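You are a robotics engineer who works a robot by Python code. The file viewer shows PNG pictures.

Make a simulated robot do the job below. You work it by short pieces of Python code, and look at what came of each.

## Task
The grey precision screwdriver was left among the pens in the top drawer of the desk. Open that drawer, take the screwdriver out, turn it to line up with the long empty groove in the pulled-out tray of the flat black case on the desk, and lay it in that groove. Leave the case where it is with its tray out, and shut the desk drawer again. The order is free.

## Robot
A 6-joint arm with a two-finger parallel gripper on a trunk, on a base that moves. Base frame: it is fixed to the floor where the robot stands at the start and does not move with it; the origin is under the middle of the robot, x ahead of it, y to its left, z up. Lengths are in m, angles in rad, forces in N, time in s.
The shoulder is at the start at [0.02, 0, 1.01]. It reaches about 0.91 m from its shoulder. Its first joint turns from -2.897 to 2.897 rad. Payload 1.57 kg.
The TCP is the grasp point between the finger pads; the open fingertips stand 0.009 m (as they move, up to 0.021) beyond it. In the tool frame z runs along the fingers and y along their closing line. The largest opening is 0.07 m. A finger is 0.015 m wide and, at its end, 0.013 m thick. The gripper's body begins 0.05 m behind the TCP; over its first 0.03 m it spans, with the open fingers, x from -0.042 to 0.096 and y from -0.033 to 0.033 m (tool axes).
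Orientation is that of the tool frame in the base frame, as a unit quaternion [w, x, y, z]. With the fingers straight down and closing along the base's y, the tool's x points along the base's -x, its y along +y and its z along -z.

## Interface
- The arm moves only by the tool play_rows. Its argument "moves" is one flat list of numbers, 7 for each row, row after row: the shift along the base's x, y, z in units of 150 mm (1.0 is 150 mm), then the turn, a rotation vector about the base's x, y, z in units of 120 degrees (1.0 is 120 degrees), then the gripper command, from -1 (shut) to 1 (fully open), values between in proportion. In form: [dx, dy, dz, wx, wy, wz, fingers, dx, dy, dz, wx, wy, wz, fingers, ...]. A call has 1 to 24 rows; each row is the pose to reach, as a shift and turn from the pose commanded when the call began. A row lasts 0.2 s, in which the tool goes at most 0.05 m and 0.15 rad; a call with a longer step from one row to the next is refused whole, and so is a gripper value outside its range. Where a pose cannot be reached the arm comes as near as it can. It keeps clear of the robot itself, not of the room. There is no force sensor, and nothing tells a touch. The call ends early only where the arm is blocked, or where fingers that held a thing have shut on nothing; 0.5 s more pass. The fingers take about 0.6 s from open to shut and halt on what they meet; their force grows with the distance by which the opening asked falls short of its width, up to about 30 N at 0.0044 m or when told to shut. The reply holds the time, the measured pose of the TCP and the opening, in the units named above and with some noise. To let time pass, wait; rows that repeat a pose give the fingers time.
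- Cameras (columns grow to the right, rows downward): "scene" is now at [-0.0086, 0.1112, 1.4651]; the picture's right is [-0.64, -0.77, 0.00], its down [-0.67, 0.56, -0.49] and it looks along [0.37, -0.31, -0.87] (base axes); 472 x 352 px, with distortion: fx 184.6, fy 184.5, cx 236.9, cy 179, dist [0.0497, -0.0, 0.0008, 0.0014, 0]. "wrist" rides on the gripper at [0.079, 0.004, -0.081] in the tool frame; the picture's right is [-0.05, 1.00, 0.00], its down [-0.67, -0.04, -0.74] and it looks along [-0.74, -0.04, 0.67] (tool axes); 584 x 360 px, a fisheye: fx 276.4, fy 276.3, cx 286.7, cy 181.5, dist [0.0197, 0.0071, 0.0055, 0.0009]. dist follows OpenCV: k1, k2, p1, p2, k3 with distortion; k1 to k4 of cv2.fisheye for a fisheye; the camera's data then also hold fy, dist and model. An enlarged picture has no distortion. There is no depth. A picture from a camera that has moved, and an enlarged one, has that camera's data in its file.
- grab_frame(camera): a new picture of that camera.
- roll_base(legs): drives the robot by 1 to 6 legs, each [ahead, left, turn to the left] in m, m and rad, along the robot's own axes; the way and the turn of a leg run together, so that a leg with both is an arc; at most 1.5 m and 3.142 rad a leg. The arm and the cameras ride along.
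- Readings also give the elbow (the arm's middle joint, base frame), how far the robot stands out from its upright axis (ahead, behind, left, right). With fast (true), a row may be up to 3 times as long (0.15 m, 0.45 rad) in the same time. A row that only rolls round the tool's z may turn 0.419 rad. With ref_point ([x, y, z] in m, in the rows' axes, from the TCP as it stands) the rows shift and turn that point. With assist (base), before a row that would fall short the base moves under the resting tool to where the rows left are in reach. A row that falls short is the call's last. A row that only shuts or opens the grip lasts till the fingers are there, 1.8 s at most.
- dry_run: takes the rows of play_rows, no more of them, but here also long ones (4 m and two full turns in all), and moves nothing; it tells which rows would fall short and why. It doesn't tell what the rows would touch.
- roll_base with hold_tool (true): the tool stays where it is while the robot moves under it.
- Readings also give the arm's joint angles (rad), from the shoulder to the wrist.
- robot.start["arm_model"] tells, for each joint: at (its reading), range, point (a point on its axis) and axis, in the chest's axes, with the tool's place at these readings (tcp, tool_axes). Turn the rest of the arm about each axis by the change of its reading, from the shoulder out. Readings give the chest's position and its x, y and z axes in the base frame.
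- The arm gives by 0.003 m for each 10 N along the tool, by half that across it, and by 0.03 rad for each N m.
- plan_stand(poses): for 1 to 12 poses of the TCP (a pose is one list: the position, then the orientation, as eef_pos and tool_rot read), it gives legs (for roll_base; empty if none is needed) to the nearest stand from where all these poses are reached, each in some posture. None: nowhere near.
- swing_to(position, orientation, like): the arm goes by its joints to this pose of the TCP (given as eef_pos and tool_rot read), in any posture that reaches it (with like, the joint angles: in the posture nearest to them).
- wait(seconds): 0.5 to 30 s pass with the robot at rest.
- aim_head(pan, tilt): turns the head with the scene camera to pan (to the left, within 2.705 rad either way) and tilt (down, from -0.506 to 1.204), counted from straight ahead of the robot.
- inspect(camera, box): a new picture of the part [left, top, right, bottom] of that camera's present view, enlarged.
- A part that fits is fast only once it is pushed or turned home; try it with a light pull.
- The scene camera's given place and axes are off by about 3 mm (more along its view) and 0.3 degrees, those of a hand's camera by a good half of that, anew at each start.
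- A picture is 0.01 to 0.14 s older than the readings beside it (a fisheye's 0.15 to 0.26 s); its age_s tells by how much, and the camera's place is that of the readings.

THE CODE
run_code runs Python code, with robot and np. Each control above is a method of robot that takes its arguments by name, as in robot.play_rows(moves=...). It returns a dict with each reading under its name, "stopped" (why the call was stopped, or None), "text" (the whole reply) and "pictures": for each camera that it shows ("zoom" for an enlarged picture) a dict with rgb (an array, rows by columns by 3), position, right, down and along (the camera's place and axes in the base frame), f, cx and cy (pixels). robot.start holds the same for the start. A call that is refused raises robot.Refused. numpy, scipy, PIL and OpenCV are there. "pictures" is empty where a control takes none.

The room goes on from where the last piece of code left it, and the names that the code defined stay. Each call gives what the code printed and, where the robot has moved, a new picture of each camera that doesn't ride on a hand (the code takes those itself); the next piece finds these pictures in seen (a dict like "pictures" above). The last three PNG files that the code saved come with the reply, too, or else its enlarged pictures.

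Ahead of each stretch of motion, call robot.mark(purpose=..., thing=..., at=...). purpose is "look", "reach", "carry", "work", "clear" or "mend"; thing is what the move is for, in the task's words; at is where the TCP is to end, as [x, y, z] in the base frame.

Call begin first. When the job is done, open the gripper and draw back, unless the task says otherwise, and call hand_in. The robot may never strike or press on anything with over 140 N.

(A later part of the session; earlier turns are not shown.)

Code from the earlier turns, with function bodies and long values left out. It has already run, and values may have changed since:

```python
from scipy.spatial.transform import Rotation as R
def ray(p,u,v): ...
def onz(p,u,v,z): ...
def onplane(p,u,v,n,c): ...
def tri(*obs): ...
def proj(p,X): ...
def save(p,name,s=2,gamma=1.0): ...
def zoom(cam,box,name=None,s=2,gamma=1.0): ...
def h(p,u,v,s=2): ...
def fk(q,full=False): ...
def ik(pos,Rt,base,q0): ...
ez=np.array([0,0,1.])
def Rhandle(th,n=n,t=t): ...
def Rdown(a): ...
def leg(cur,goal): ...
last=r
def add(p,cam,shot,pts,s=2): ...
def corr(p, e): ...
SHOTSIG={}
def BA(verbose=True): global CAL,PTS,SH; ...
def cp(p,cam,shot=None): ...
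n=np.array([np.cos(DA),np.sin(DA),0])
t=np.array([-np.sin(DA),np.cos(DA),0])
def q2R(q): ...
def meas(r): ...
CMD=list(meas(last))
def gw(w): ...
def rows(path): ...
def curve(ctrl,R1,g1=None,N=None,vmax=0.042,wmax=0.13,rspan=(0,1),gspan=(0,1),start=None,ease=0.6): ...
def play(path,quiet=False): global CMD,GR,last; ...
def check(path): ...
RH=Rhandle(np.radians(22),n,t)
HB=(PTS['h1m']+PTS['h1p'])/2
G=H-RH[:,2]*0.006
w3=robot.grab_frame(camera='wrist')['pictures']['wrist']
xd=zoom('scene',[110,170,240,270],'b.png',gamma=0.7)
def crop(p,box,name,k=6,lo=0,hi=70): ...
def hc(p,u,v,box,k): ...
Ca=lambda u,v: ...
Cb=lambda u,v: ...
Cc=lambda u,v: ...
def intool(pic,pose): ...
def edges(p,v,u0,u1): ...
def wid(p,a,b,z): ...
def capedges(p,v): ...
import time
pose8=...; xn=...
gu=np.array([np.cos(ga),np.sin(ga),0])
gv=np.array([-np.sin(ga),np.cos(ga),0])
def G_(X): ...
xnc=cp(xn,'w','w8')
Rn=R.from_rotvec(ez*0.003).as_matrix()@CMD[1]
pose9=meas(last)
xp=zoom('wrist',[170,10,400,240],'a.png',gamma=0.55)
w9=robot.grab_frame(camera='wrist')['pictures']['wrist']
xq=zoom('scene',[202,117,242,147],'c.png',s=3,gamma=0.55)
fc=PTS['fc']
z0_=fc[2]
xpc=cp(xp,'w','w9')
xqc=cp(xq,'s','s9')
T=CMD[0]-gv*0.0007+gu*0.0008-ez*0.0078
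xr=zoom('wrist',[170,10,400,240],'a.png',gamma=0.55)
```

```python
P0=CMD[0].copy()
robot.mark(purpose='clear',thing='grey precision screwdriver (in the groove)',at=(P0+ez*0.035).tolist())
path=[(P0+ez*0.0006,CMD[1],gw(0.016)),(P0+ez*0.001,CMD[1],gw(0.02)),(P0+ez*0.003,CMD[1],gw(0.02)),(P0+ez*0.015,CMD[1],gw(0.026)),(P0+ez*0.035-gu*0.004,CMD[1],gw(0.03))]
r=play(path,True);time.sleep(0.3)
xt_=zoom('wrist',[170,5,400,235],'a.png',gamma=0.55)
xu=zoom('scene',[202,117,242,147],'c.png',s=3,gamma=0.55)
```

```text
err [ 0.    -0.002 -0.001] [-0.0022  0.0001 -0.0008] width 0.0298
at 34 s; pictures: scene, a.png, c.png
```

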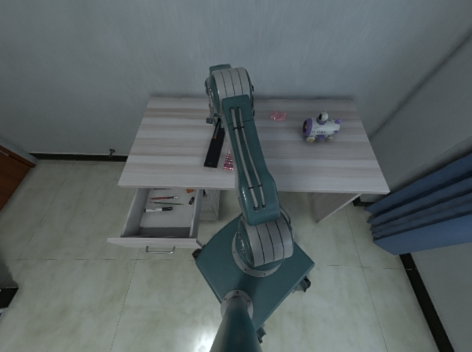

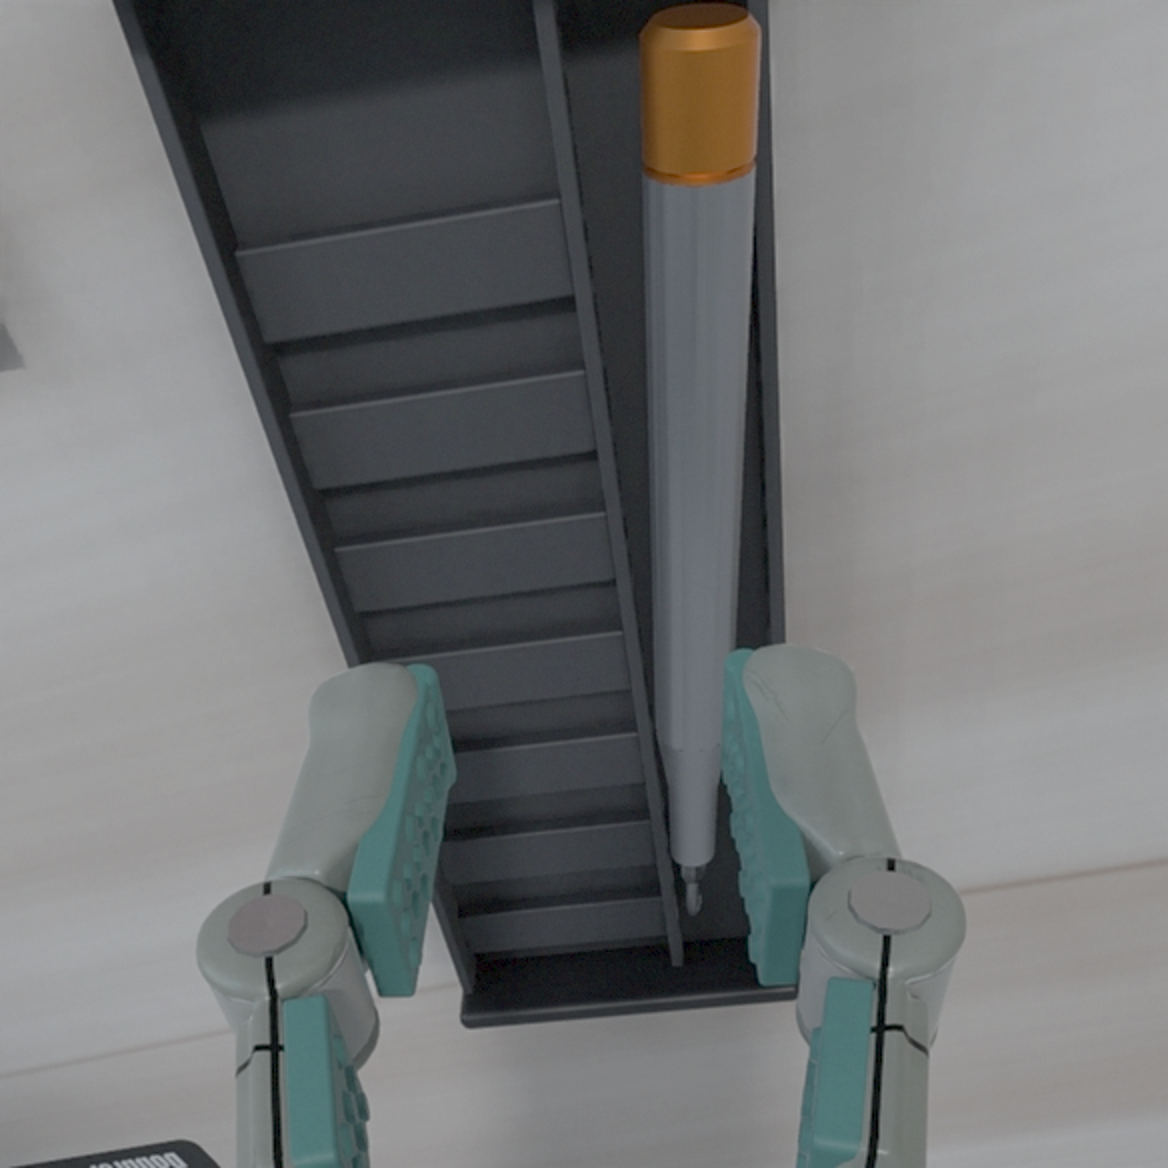

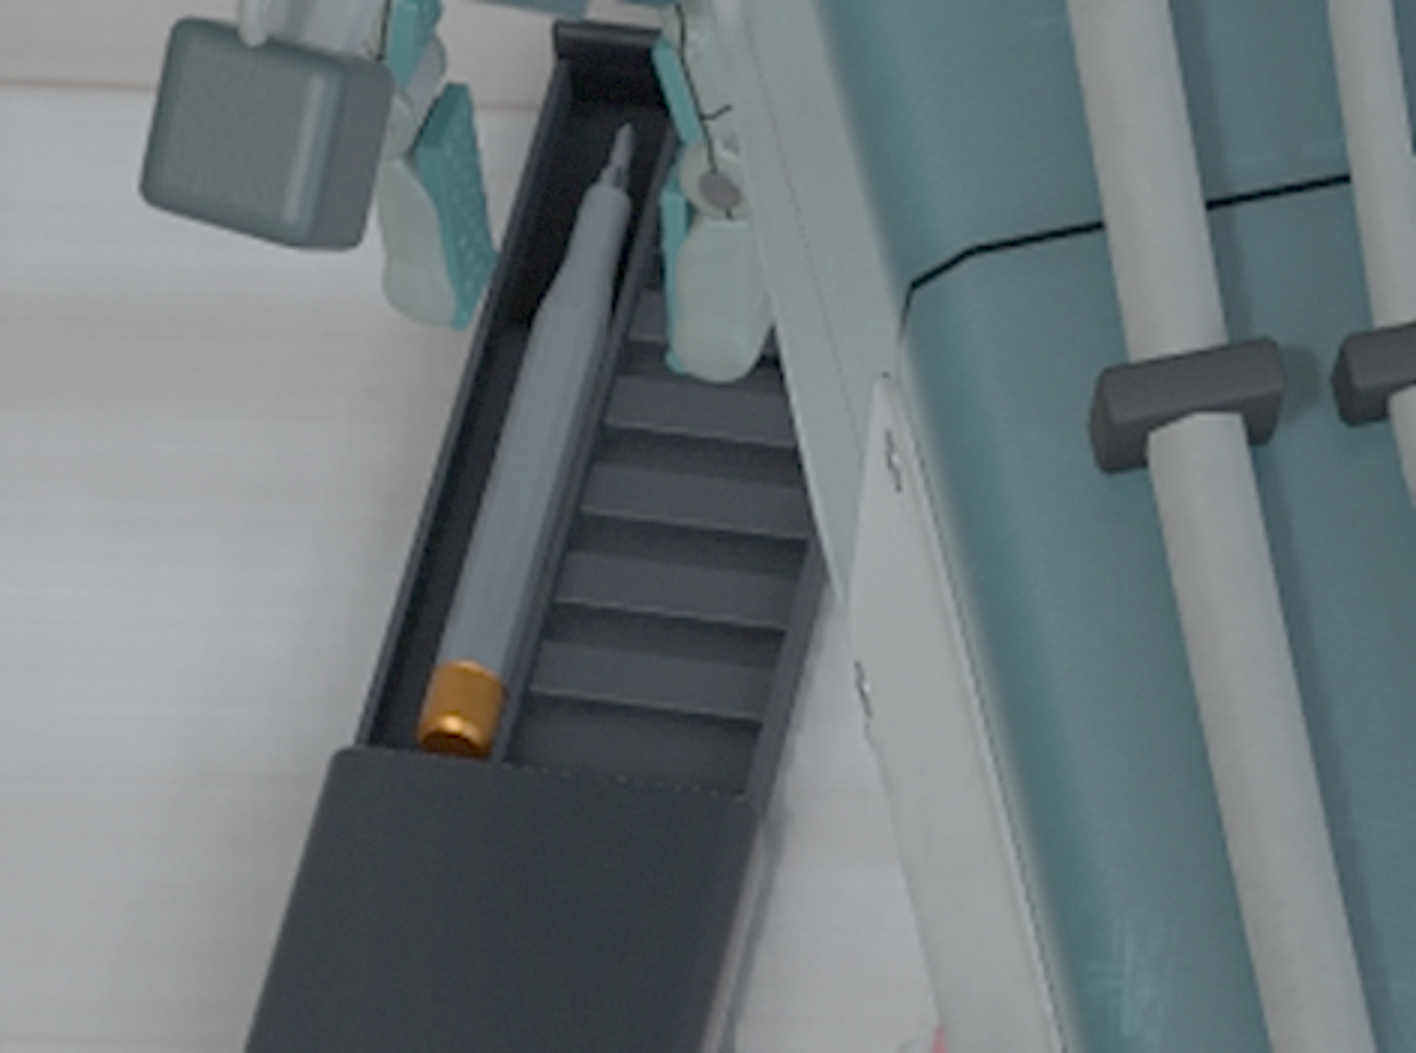

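```python
xtc=cp(xt_,'w');xuc=cp(xu,'s','s9')
print('cap',G_(tri(h(xtc,699,16),h(xuc,453,745,3))[0]),'tip',G_(tri(h(xtc,693,915),h(xuc,628,125,3))[0]))
print('r7',G_(tri(h(xtc,558,199),h(xuc,531,690,3))[0]),'r6',G_(tri(h(xtc,584,371),h(xuc,556,598,3))[0]),'r4',G_(tri(h(xtc,622,632),h(xuc,606,422,3))[0]))
a=G_(onz(*h(xuc,531,690,3),z0_+.0024));b=G_(onz(*h(xuc,630,337,3),z0_+.0024));print(a,b,'turn deg',np.degrees(np.arctan2(b[1]-a[1],b[0]-a[0])))
xv=zoom('scene',[185,112,265,172],'a.png',gamma=0.6)
print(proj(cp(xv,'s','s9'),[PTS['F'],PTS['tt'],PTS['c2'],PTS['c3']])*2+.5)
```

```text
cap [-137.7    1.6    2.9] tip [-22.9   4.8  15.3]
r7 [-124.6  -10.2    4.6] r6 [-106.9   -8.5    4.9] r4 [-71.2  -5.3   4.7]
[-122.7   -9.5    2.4] [-51.1  -3.1   2.4] turn deg 5.107835856012784
[[249.7362 586.5673]
 [330.4598 604.4917]
 [529.9577 298.6294]
 [443.1763 671.1285]]
at 34 s; pictures: a.png
```

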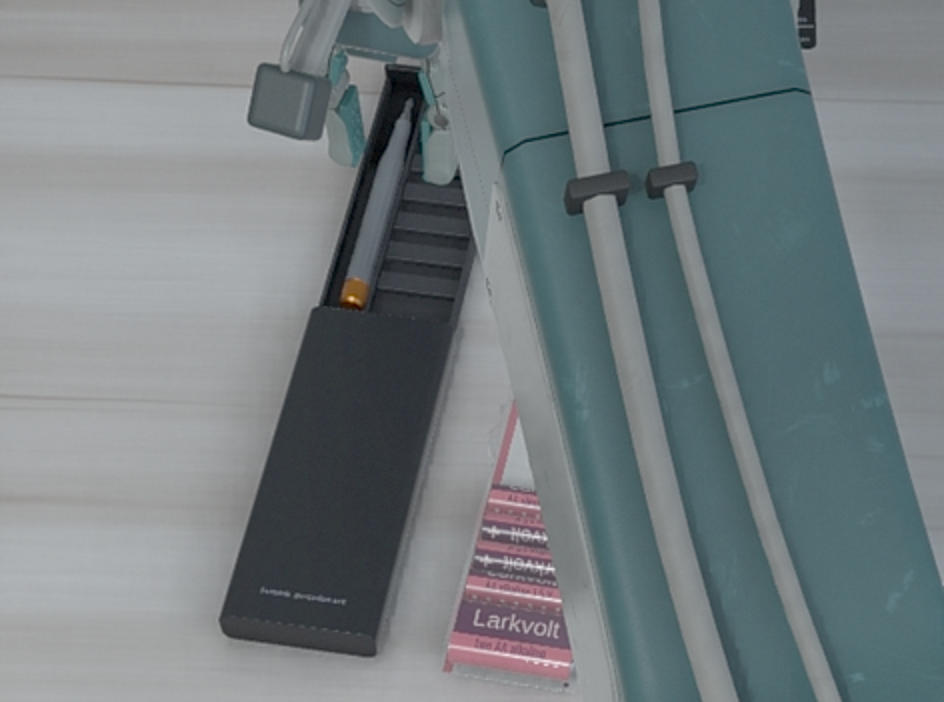

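```python
for zt in (0.0056,0.010,0.015):
    print(zt,np.linalg.norm(onz(*h(xtc,699,16),z0_+.0056)-onz(*h(xtc,693,915),z0_+zt)))
hb=(onz(*h(cp(xd,'s','s5'),278,534),0.584)+onz(*h(cp(xd,'s','s5'),463,540),0.584))/2
print('handle now',hb,(hb-HB)@n,(hb-HB)@t)
G2=G+n*((hb-HB)@n);PRE2=G2-RH[:,2]*0.05
path=curve([(0.60,-0.16,0.87),(0.05,-0.04,0.86),PRE2-n*0.075+ez*0.23,PRE2-n*0.045+ez*0.04,PRE2],RH,gw(0.036),rspan=(0.12,0.92),vmax=0.048,wmax=0.145,ease=0.55)
def clear(path):
    m=1
    for p_,R_,g_ in path:
        for q_ in [(0,.031,.021),(0,-.031,.021),(.104,.018,-.068),(.104,-.01,-.068),(-.042,.033,-.05),(-.042,-.033,-.05)]:
            X=p_+R_@np.array(q_);m=min(m,np.hypot(max(0,-(X-hb)@n),max(0,X[2]-0.72)))
    return m
d=robot.dry_run(moves=rows(path))['text'] if len(path)<=24 else 'long';print(len(path),clear(path),d)
if 'every row' in d and clear(path)>0.035:
    robot.mark(purpose='reach',thing='handle of the top drawer',at=G2.tolist())
    r=play(path);time.sleep(0.3)
    w10=robot.grab_frame(camera='wrist')['pictures']['wrist'];save(w10,'a.png',2,0.7)
    print(proj(cp(w10,'w'),[hb+t*0.06,hb-n*0.0245])*2+.5)
    xw=zoom('scene',[202,113,242,143],'b.png',s=3,gamma=0.55)
```

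```text
0.0056 0.12440695974333987
0.01 0.11992056299850147
0.015 0.11503530766547669
handle now [ 0.0867 -0.0069  0.584 ] -0.2691461064182336 0.0012321764481426508
24 0.0453386305139442 every row is in reach
time_s: 39.7
eef_pos: [0.0111, -0.0173, 0.6051]
tool_rot: [-0.417, 0.619, -0.551, 0.373]
width: 0.0358
joint angles: [-1.349, 1.424, 0.0, 1.543, -1.021, 1.272, 1.41]
elbow: [-0.1046, -0.1199, 1.0257]
joints allow a turn about the tool's z of: [1.571, -4.363]
robot x, y, heading: [0.0889, -0.435, 0.831]
stands out: [0.373, 0.367, 0.519, 0.317]
chest position: [0.0866, -0.4317, 1.0093]
chest axes: [[0.6746, 0.7382, -0.0005], [-0.7382, 0.6746, -0.0029], [-0.0018, 0.0023, 1.0]]
head pan, tilt: [-0.695, 1.061]
err [ 0.0002 -0.0004  0.    ] [-0.0021 -0.0011  0.0002] width 0.0358
[[555.6237 300.5217]
 [570.7736 194.3562]]
at 40 s; pictures: scene, a.png, b.png
```

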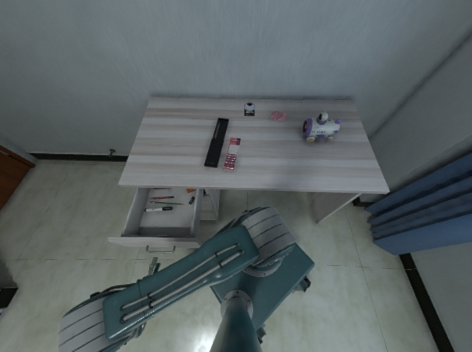

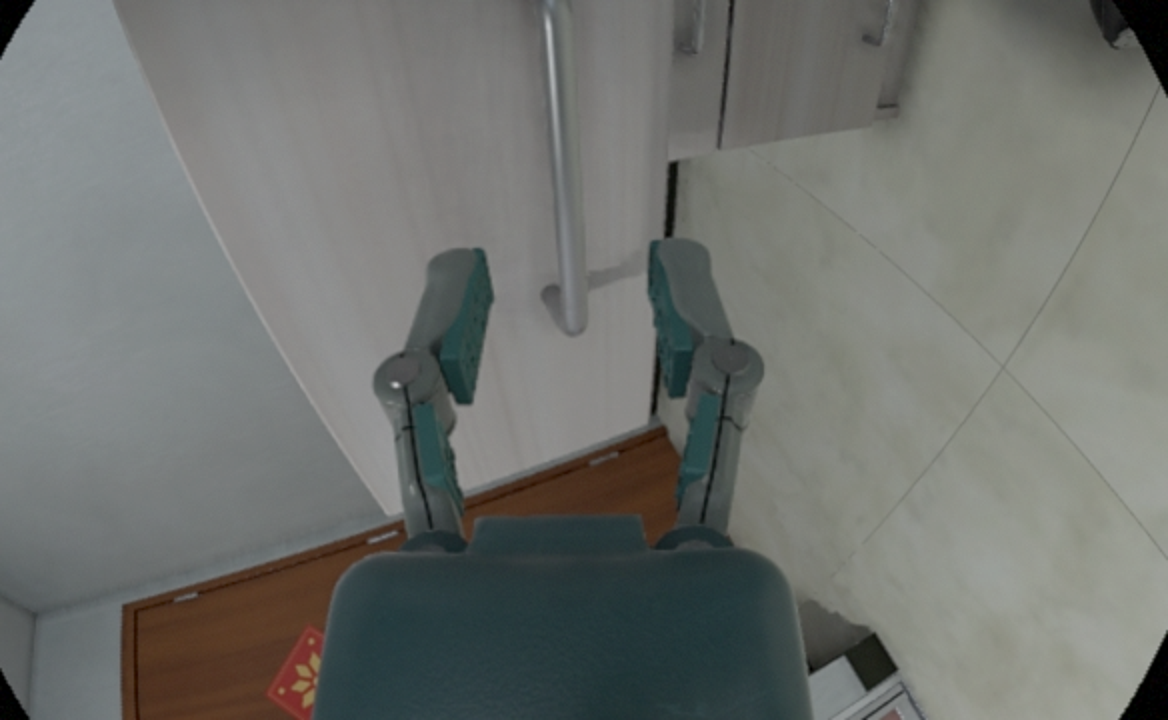

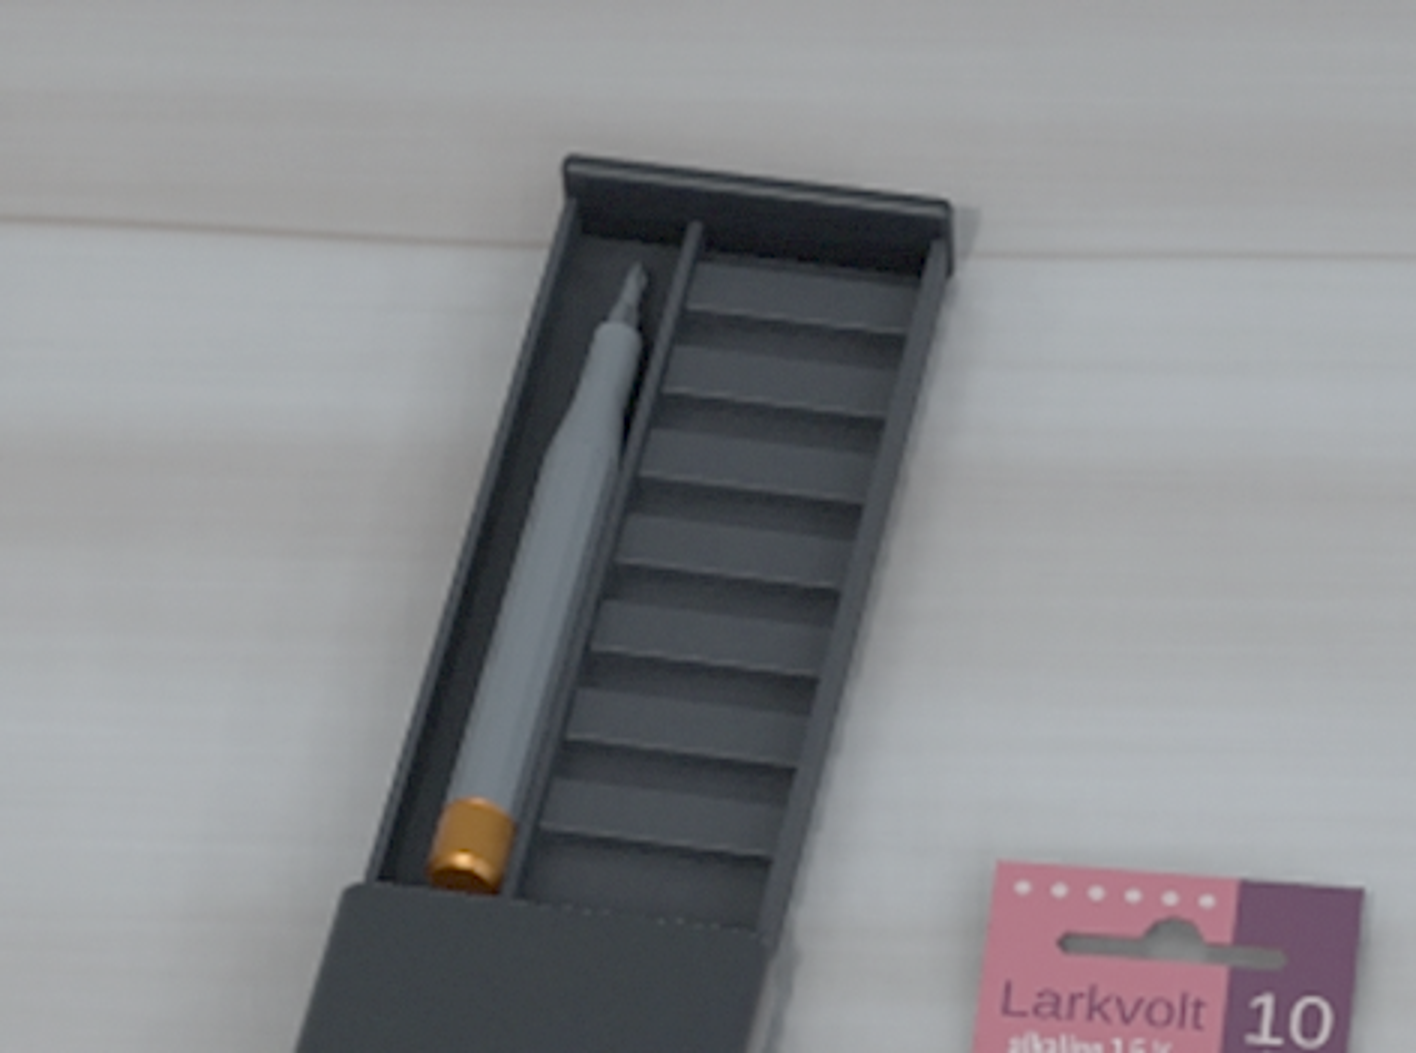

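```python
G3=G2+n*0.001
path=curve([G3],RH,gw(0.028),vmax=0.02);path.append((G3,RH,-1))
r=play(path,True)
if r['stopped'] is None and 0.006<r['width']<0.011:
    E=G+n*0.003
    robot.mark(purpose='work',thing='top drawer (push shut)',at=E.tolist())
    r=play(curve([E],RH,-1,vmax=0.026,ease=0.95));time.sleep(0.3)
w11=robot.grab_frame(camera='wrist')['pictures']['wrist'];save(w11,'a.png',2,0.7)
save(w3,'b.png',2,0.7)
print(w11['position'],w3['position'])
xx_=zoom('wrist',[300,130,420,250],'c.png',gamma=0.7)
```

```text
err [-0.0014 -0.0004  0.0018] [-0.0024 -0.0031 -0.0017] width 0.0082
time_s: 44.8
eef_pos: [0.3236, 0.0184, 0.588]
tool_rot: [-0.416, 0.62, -0.55, 0.374]
width: 0.0082
joint angles: [-0.627, 1.447, 0.0, 1.648, -1.782, 1.176, 1.52]
elbow: [0.1456, -0.0583, 1.0166]
joints allow a turn about the tool's z of: [1.396, -4.538]
robot x, y, heading: [0.0888, -0.4351, 0.831]
stands out: [0.518, 0.366, 0.334, 0.317]
chest position: [0.0878, -0.4313, 1.0092]
chest axes: [[0.6744, 0.7383, -0.0012], [-0.7383, 0.6744, -0.0021], [-0.0008, 0.0023, 1.0]]
head pan, tilt: [-0.695, 1.061]
err [-0.0037 -0.0011  0.0017] [-0.0061 -0.0013  0.001 ] width 0.0082
[ 0.2576 -0.0681  0.6138] [ 0.2566 -0.0687  0.6142]
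at 45 s; pictures: scene, a.png, b.png, c.png
```

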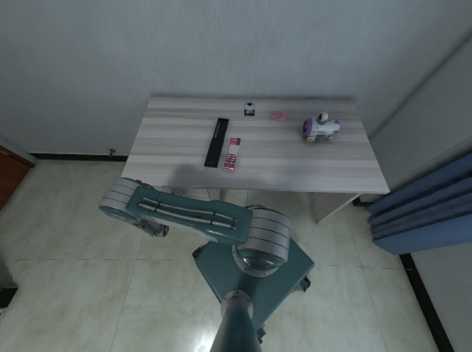

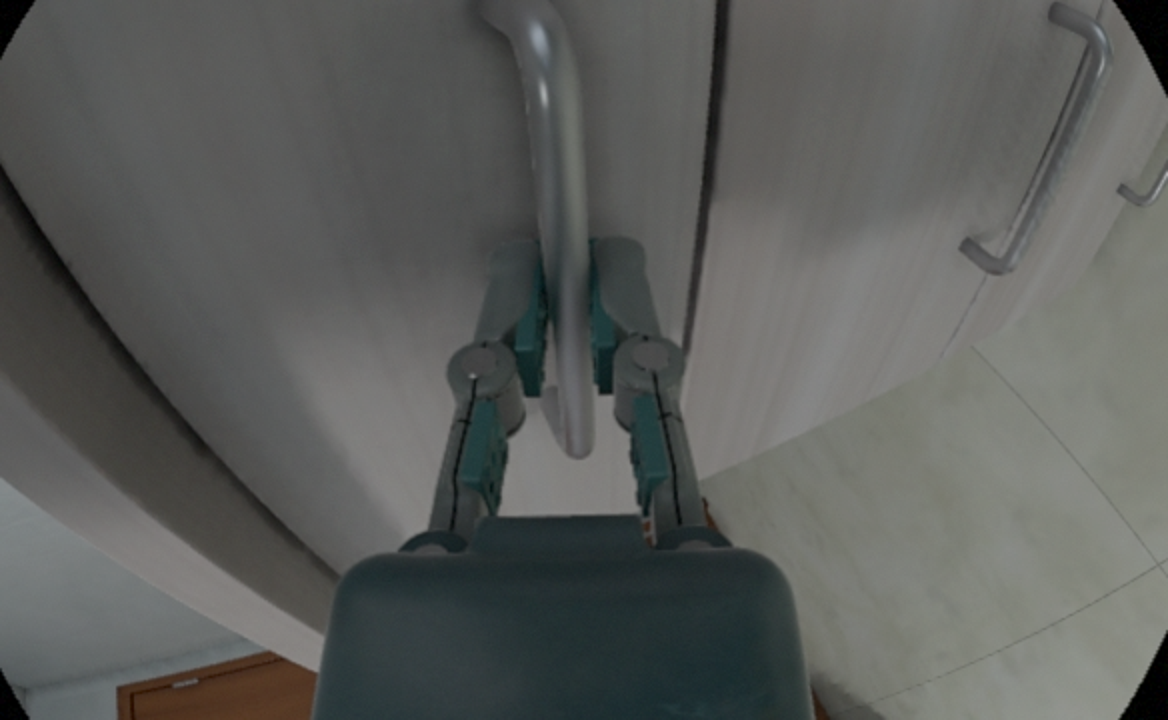

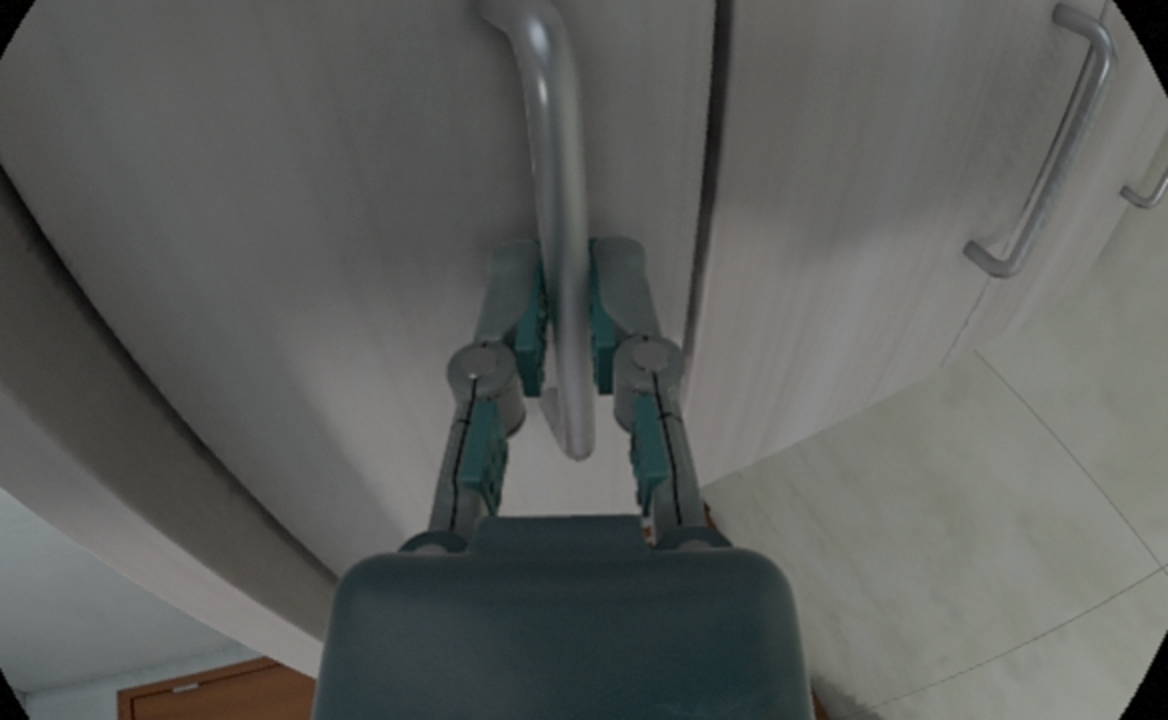

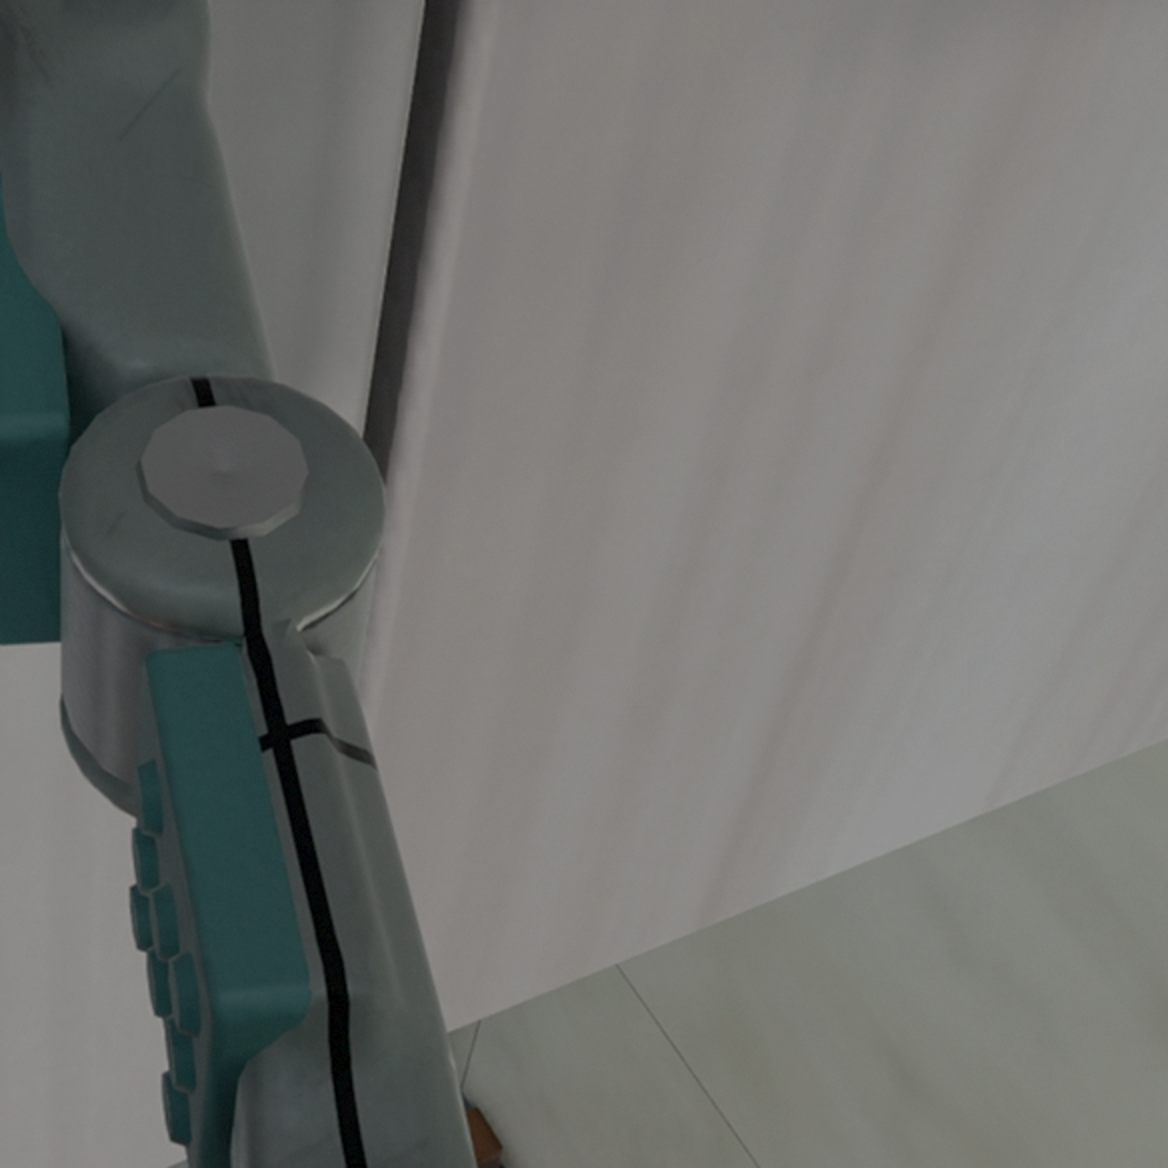

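```python
E2=CMD[0]+n*0.002
r=play([(E2,RH,-1)],True)
END=E2-RH[:,2]*0.15+ez*0.02
robot.mark(purpose='clear',thing='handle of the top drawer',at=END.tolist())
g=gw(0.03)
pa=[(E2,RH,g),(E2-RH[:,2]*0.012,RH,g),(E2-RH[:,2]*0.034,RH,gw(0.036))]
pb=curve([E2-RH[:,2]*0.09,END],RH,1.0,start=pa[-1],vmax=0.03,ease=0.3)
r=play(pa+pb);time.sleep(0.4)
w12=robot.grab_frame(camera='wrist')['pictures']['wrist'];save(w12,'a.png',2,0.7)
print(proj(cp(w12,'w'),[PTS['h1p'],PTS['h2p'],PTS['h3p'],PTS['g1p']])*2+.5)
u,v=proj(cp(w12,'w'),PTS['g1p'])[0]
zoom('wrist',[u-50,v-50,u+50,v+50],'b.png',gamma=0.7)
zoom('scene',[180,95,350,200],'c.png',s=3,gamma=0.6);
```

```text
err [-0.0057 -0.0013  0.0017] [-0.0061 -0.0013  0.001 ] width 0.0082
time_s: 47.7
eef_pos: [0.1929, 0.0035, 0.6636]
tool_rot: [-0.418, 0.62, -0.552, 0.37]
width: 0.0703
joint angles: [-0.946, 1.236, 0.0, 1.861, -1.464, 1.187, 1.527]
elbow: [0.0271, -0.0737, 1.0937]
joints allow a turn about the tool's z of: [1.396, -4.538]
robot x, y, heading: [0.0888, -0.4351, 0.831]
stands out: [0.418, 0.367, 0.397, 0.317]
chest position: [0.0875, -0.4313, 1.0092]
chest axes: [[0.6747, 0.7381, -0.001], [-0.7381, 0.6747, -0.0024], [-0.0011, 0.0024, 1.0]]
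head pan, tilt: [-0.695, 1.061]
err [ 0.0018 -0.0003  0.0011] [0.0023 0.0031 0.0033] width 0.0703
[[ 599.8761  167.6599]
 [ 884.4127  117.936 ]
 [1035.264   104.1879]
 [ 675.8559  299.0488]]
at 48 s; pictures: scene, a.png, b.png, c.png
```

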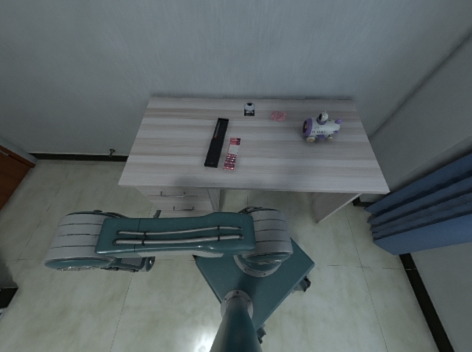

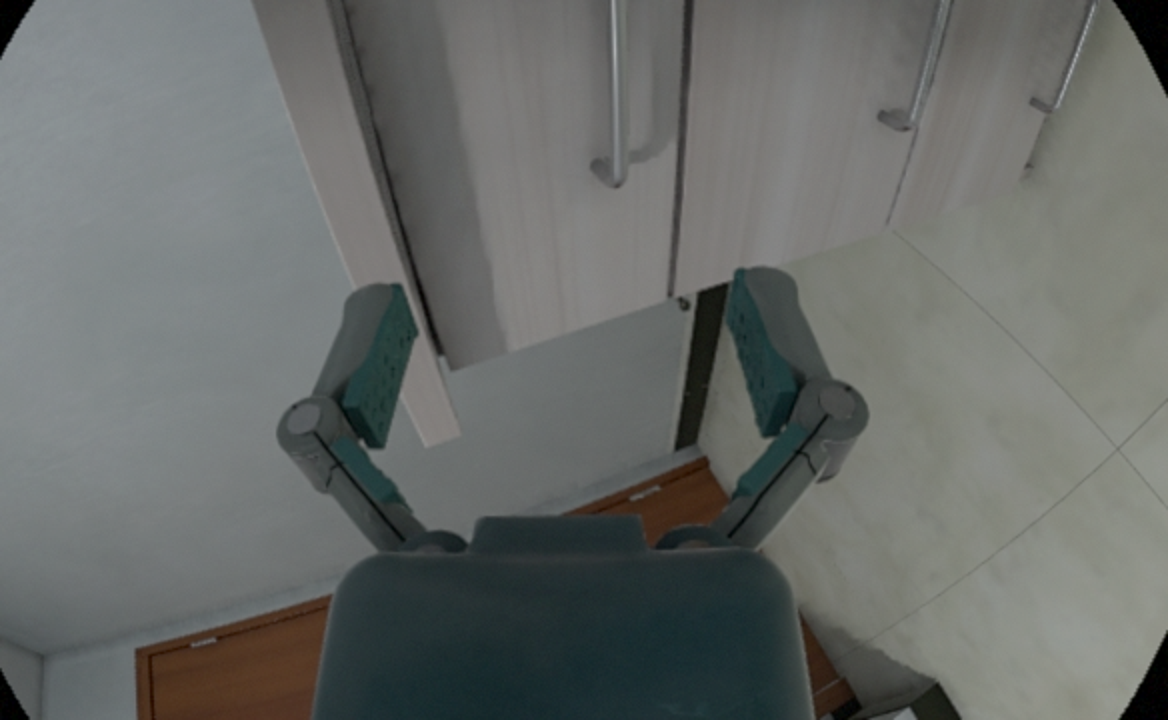

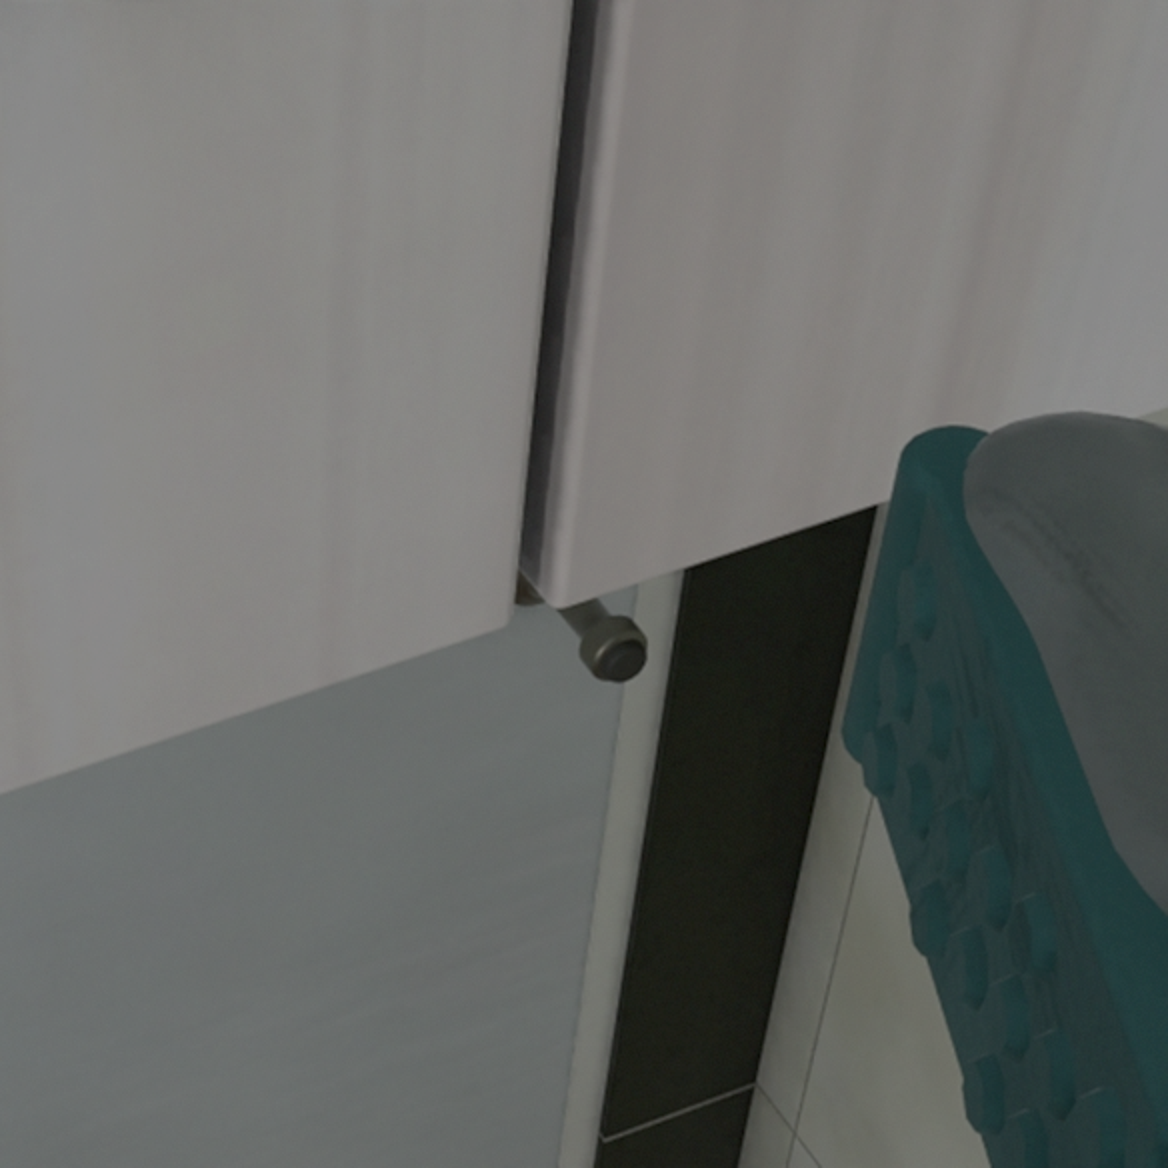

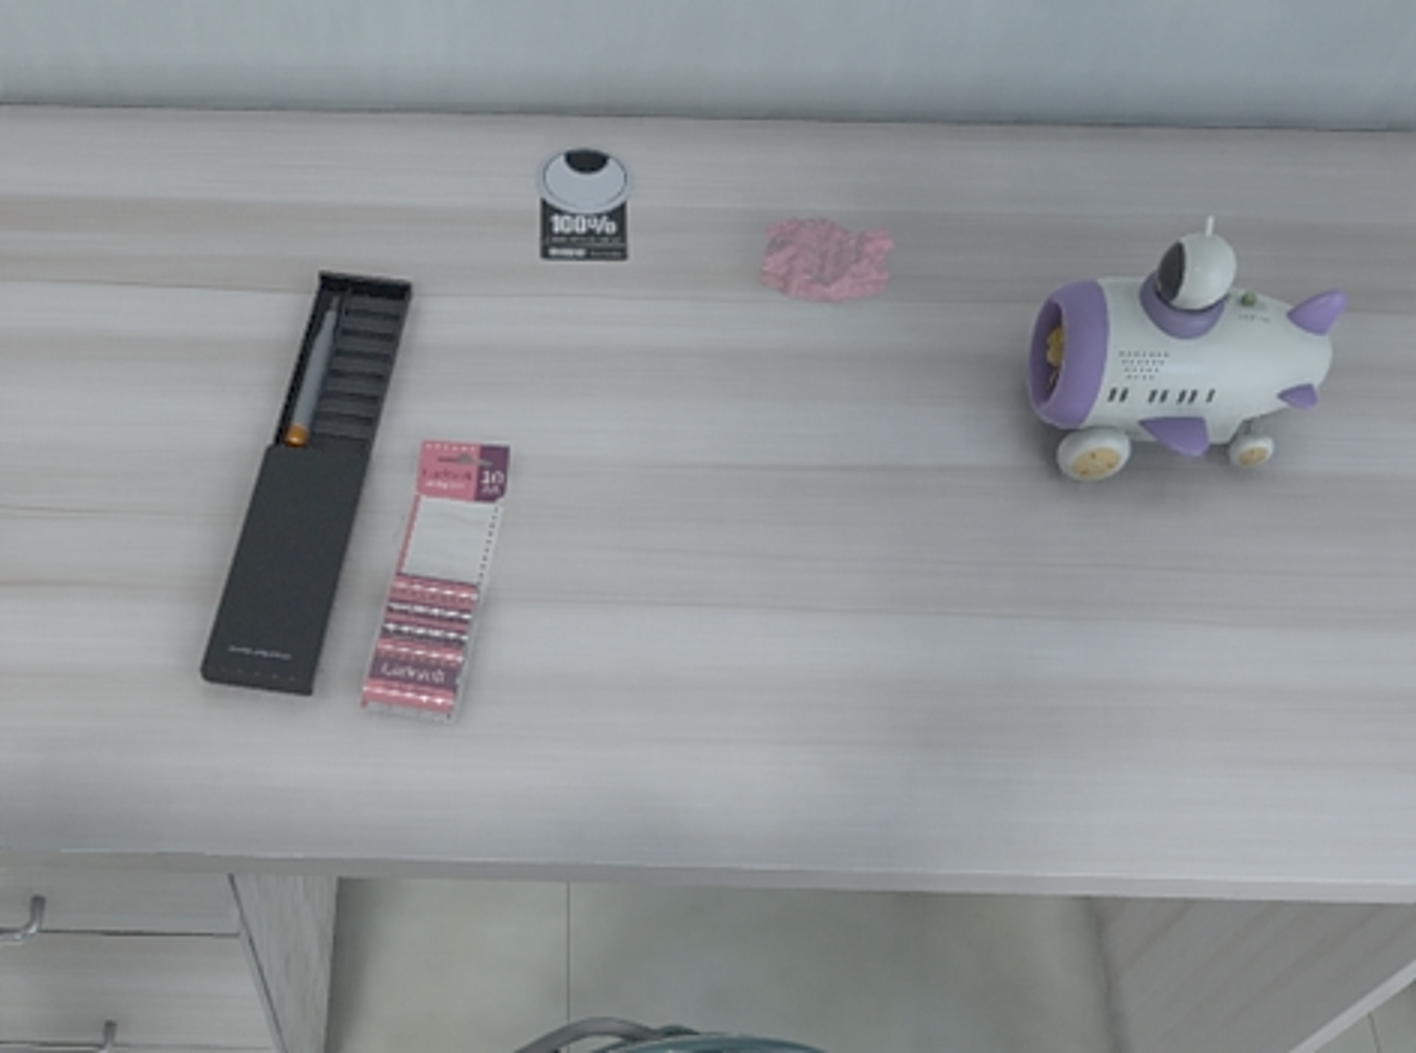

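Request:
hand_in()

```text
Handed in.
```

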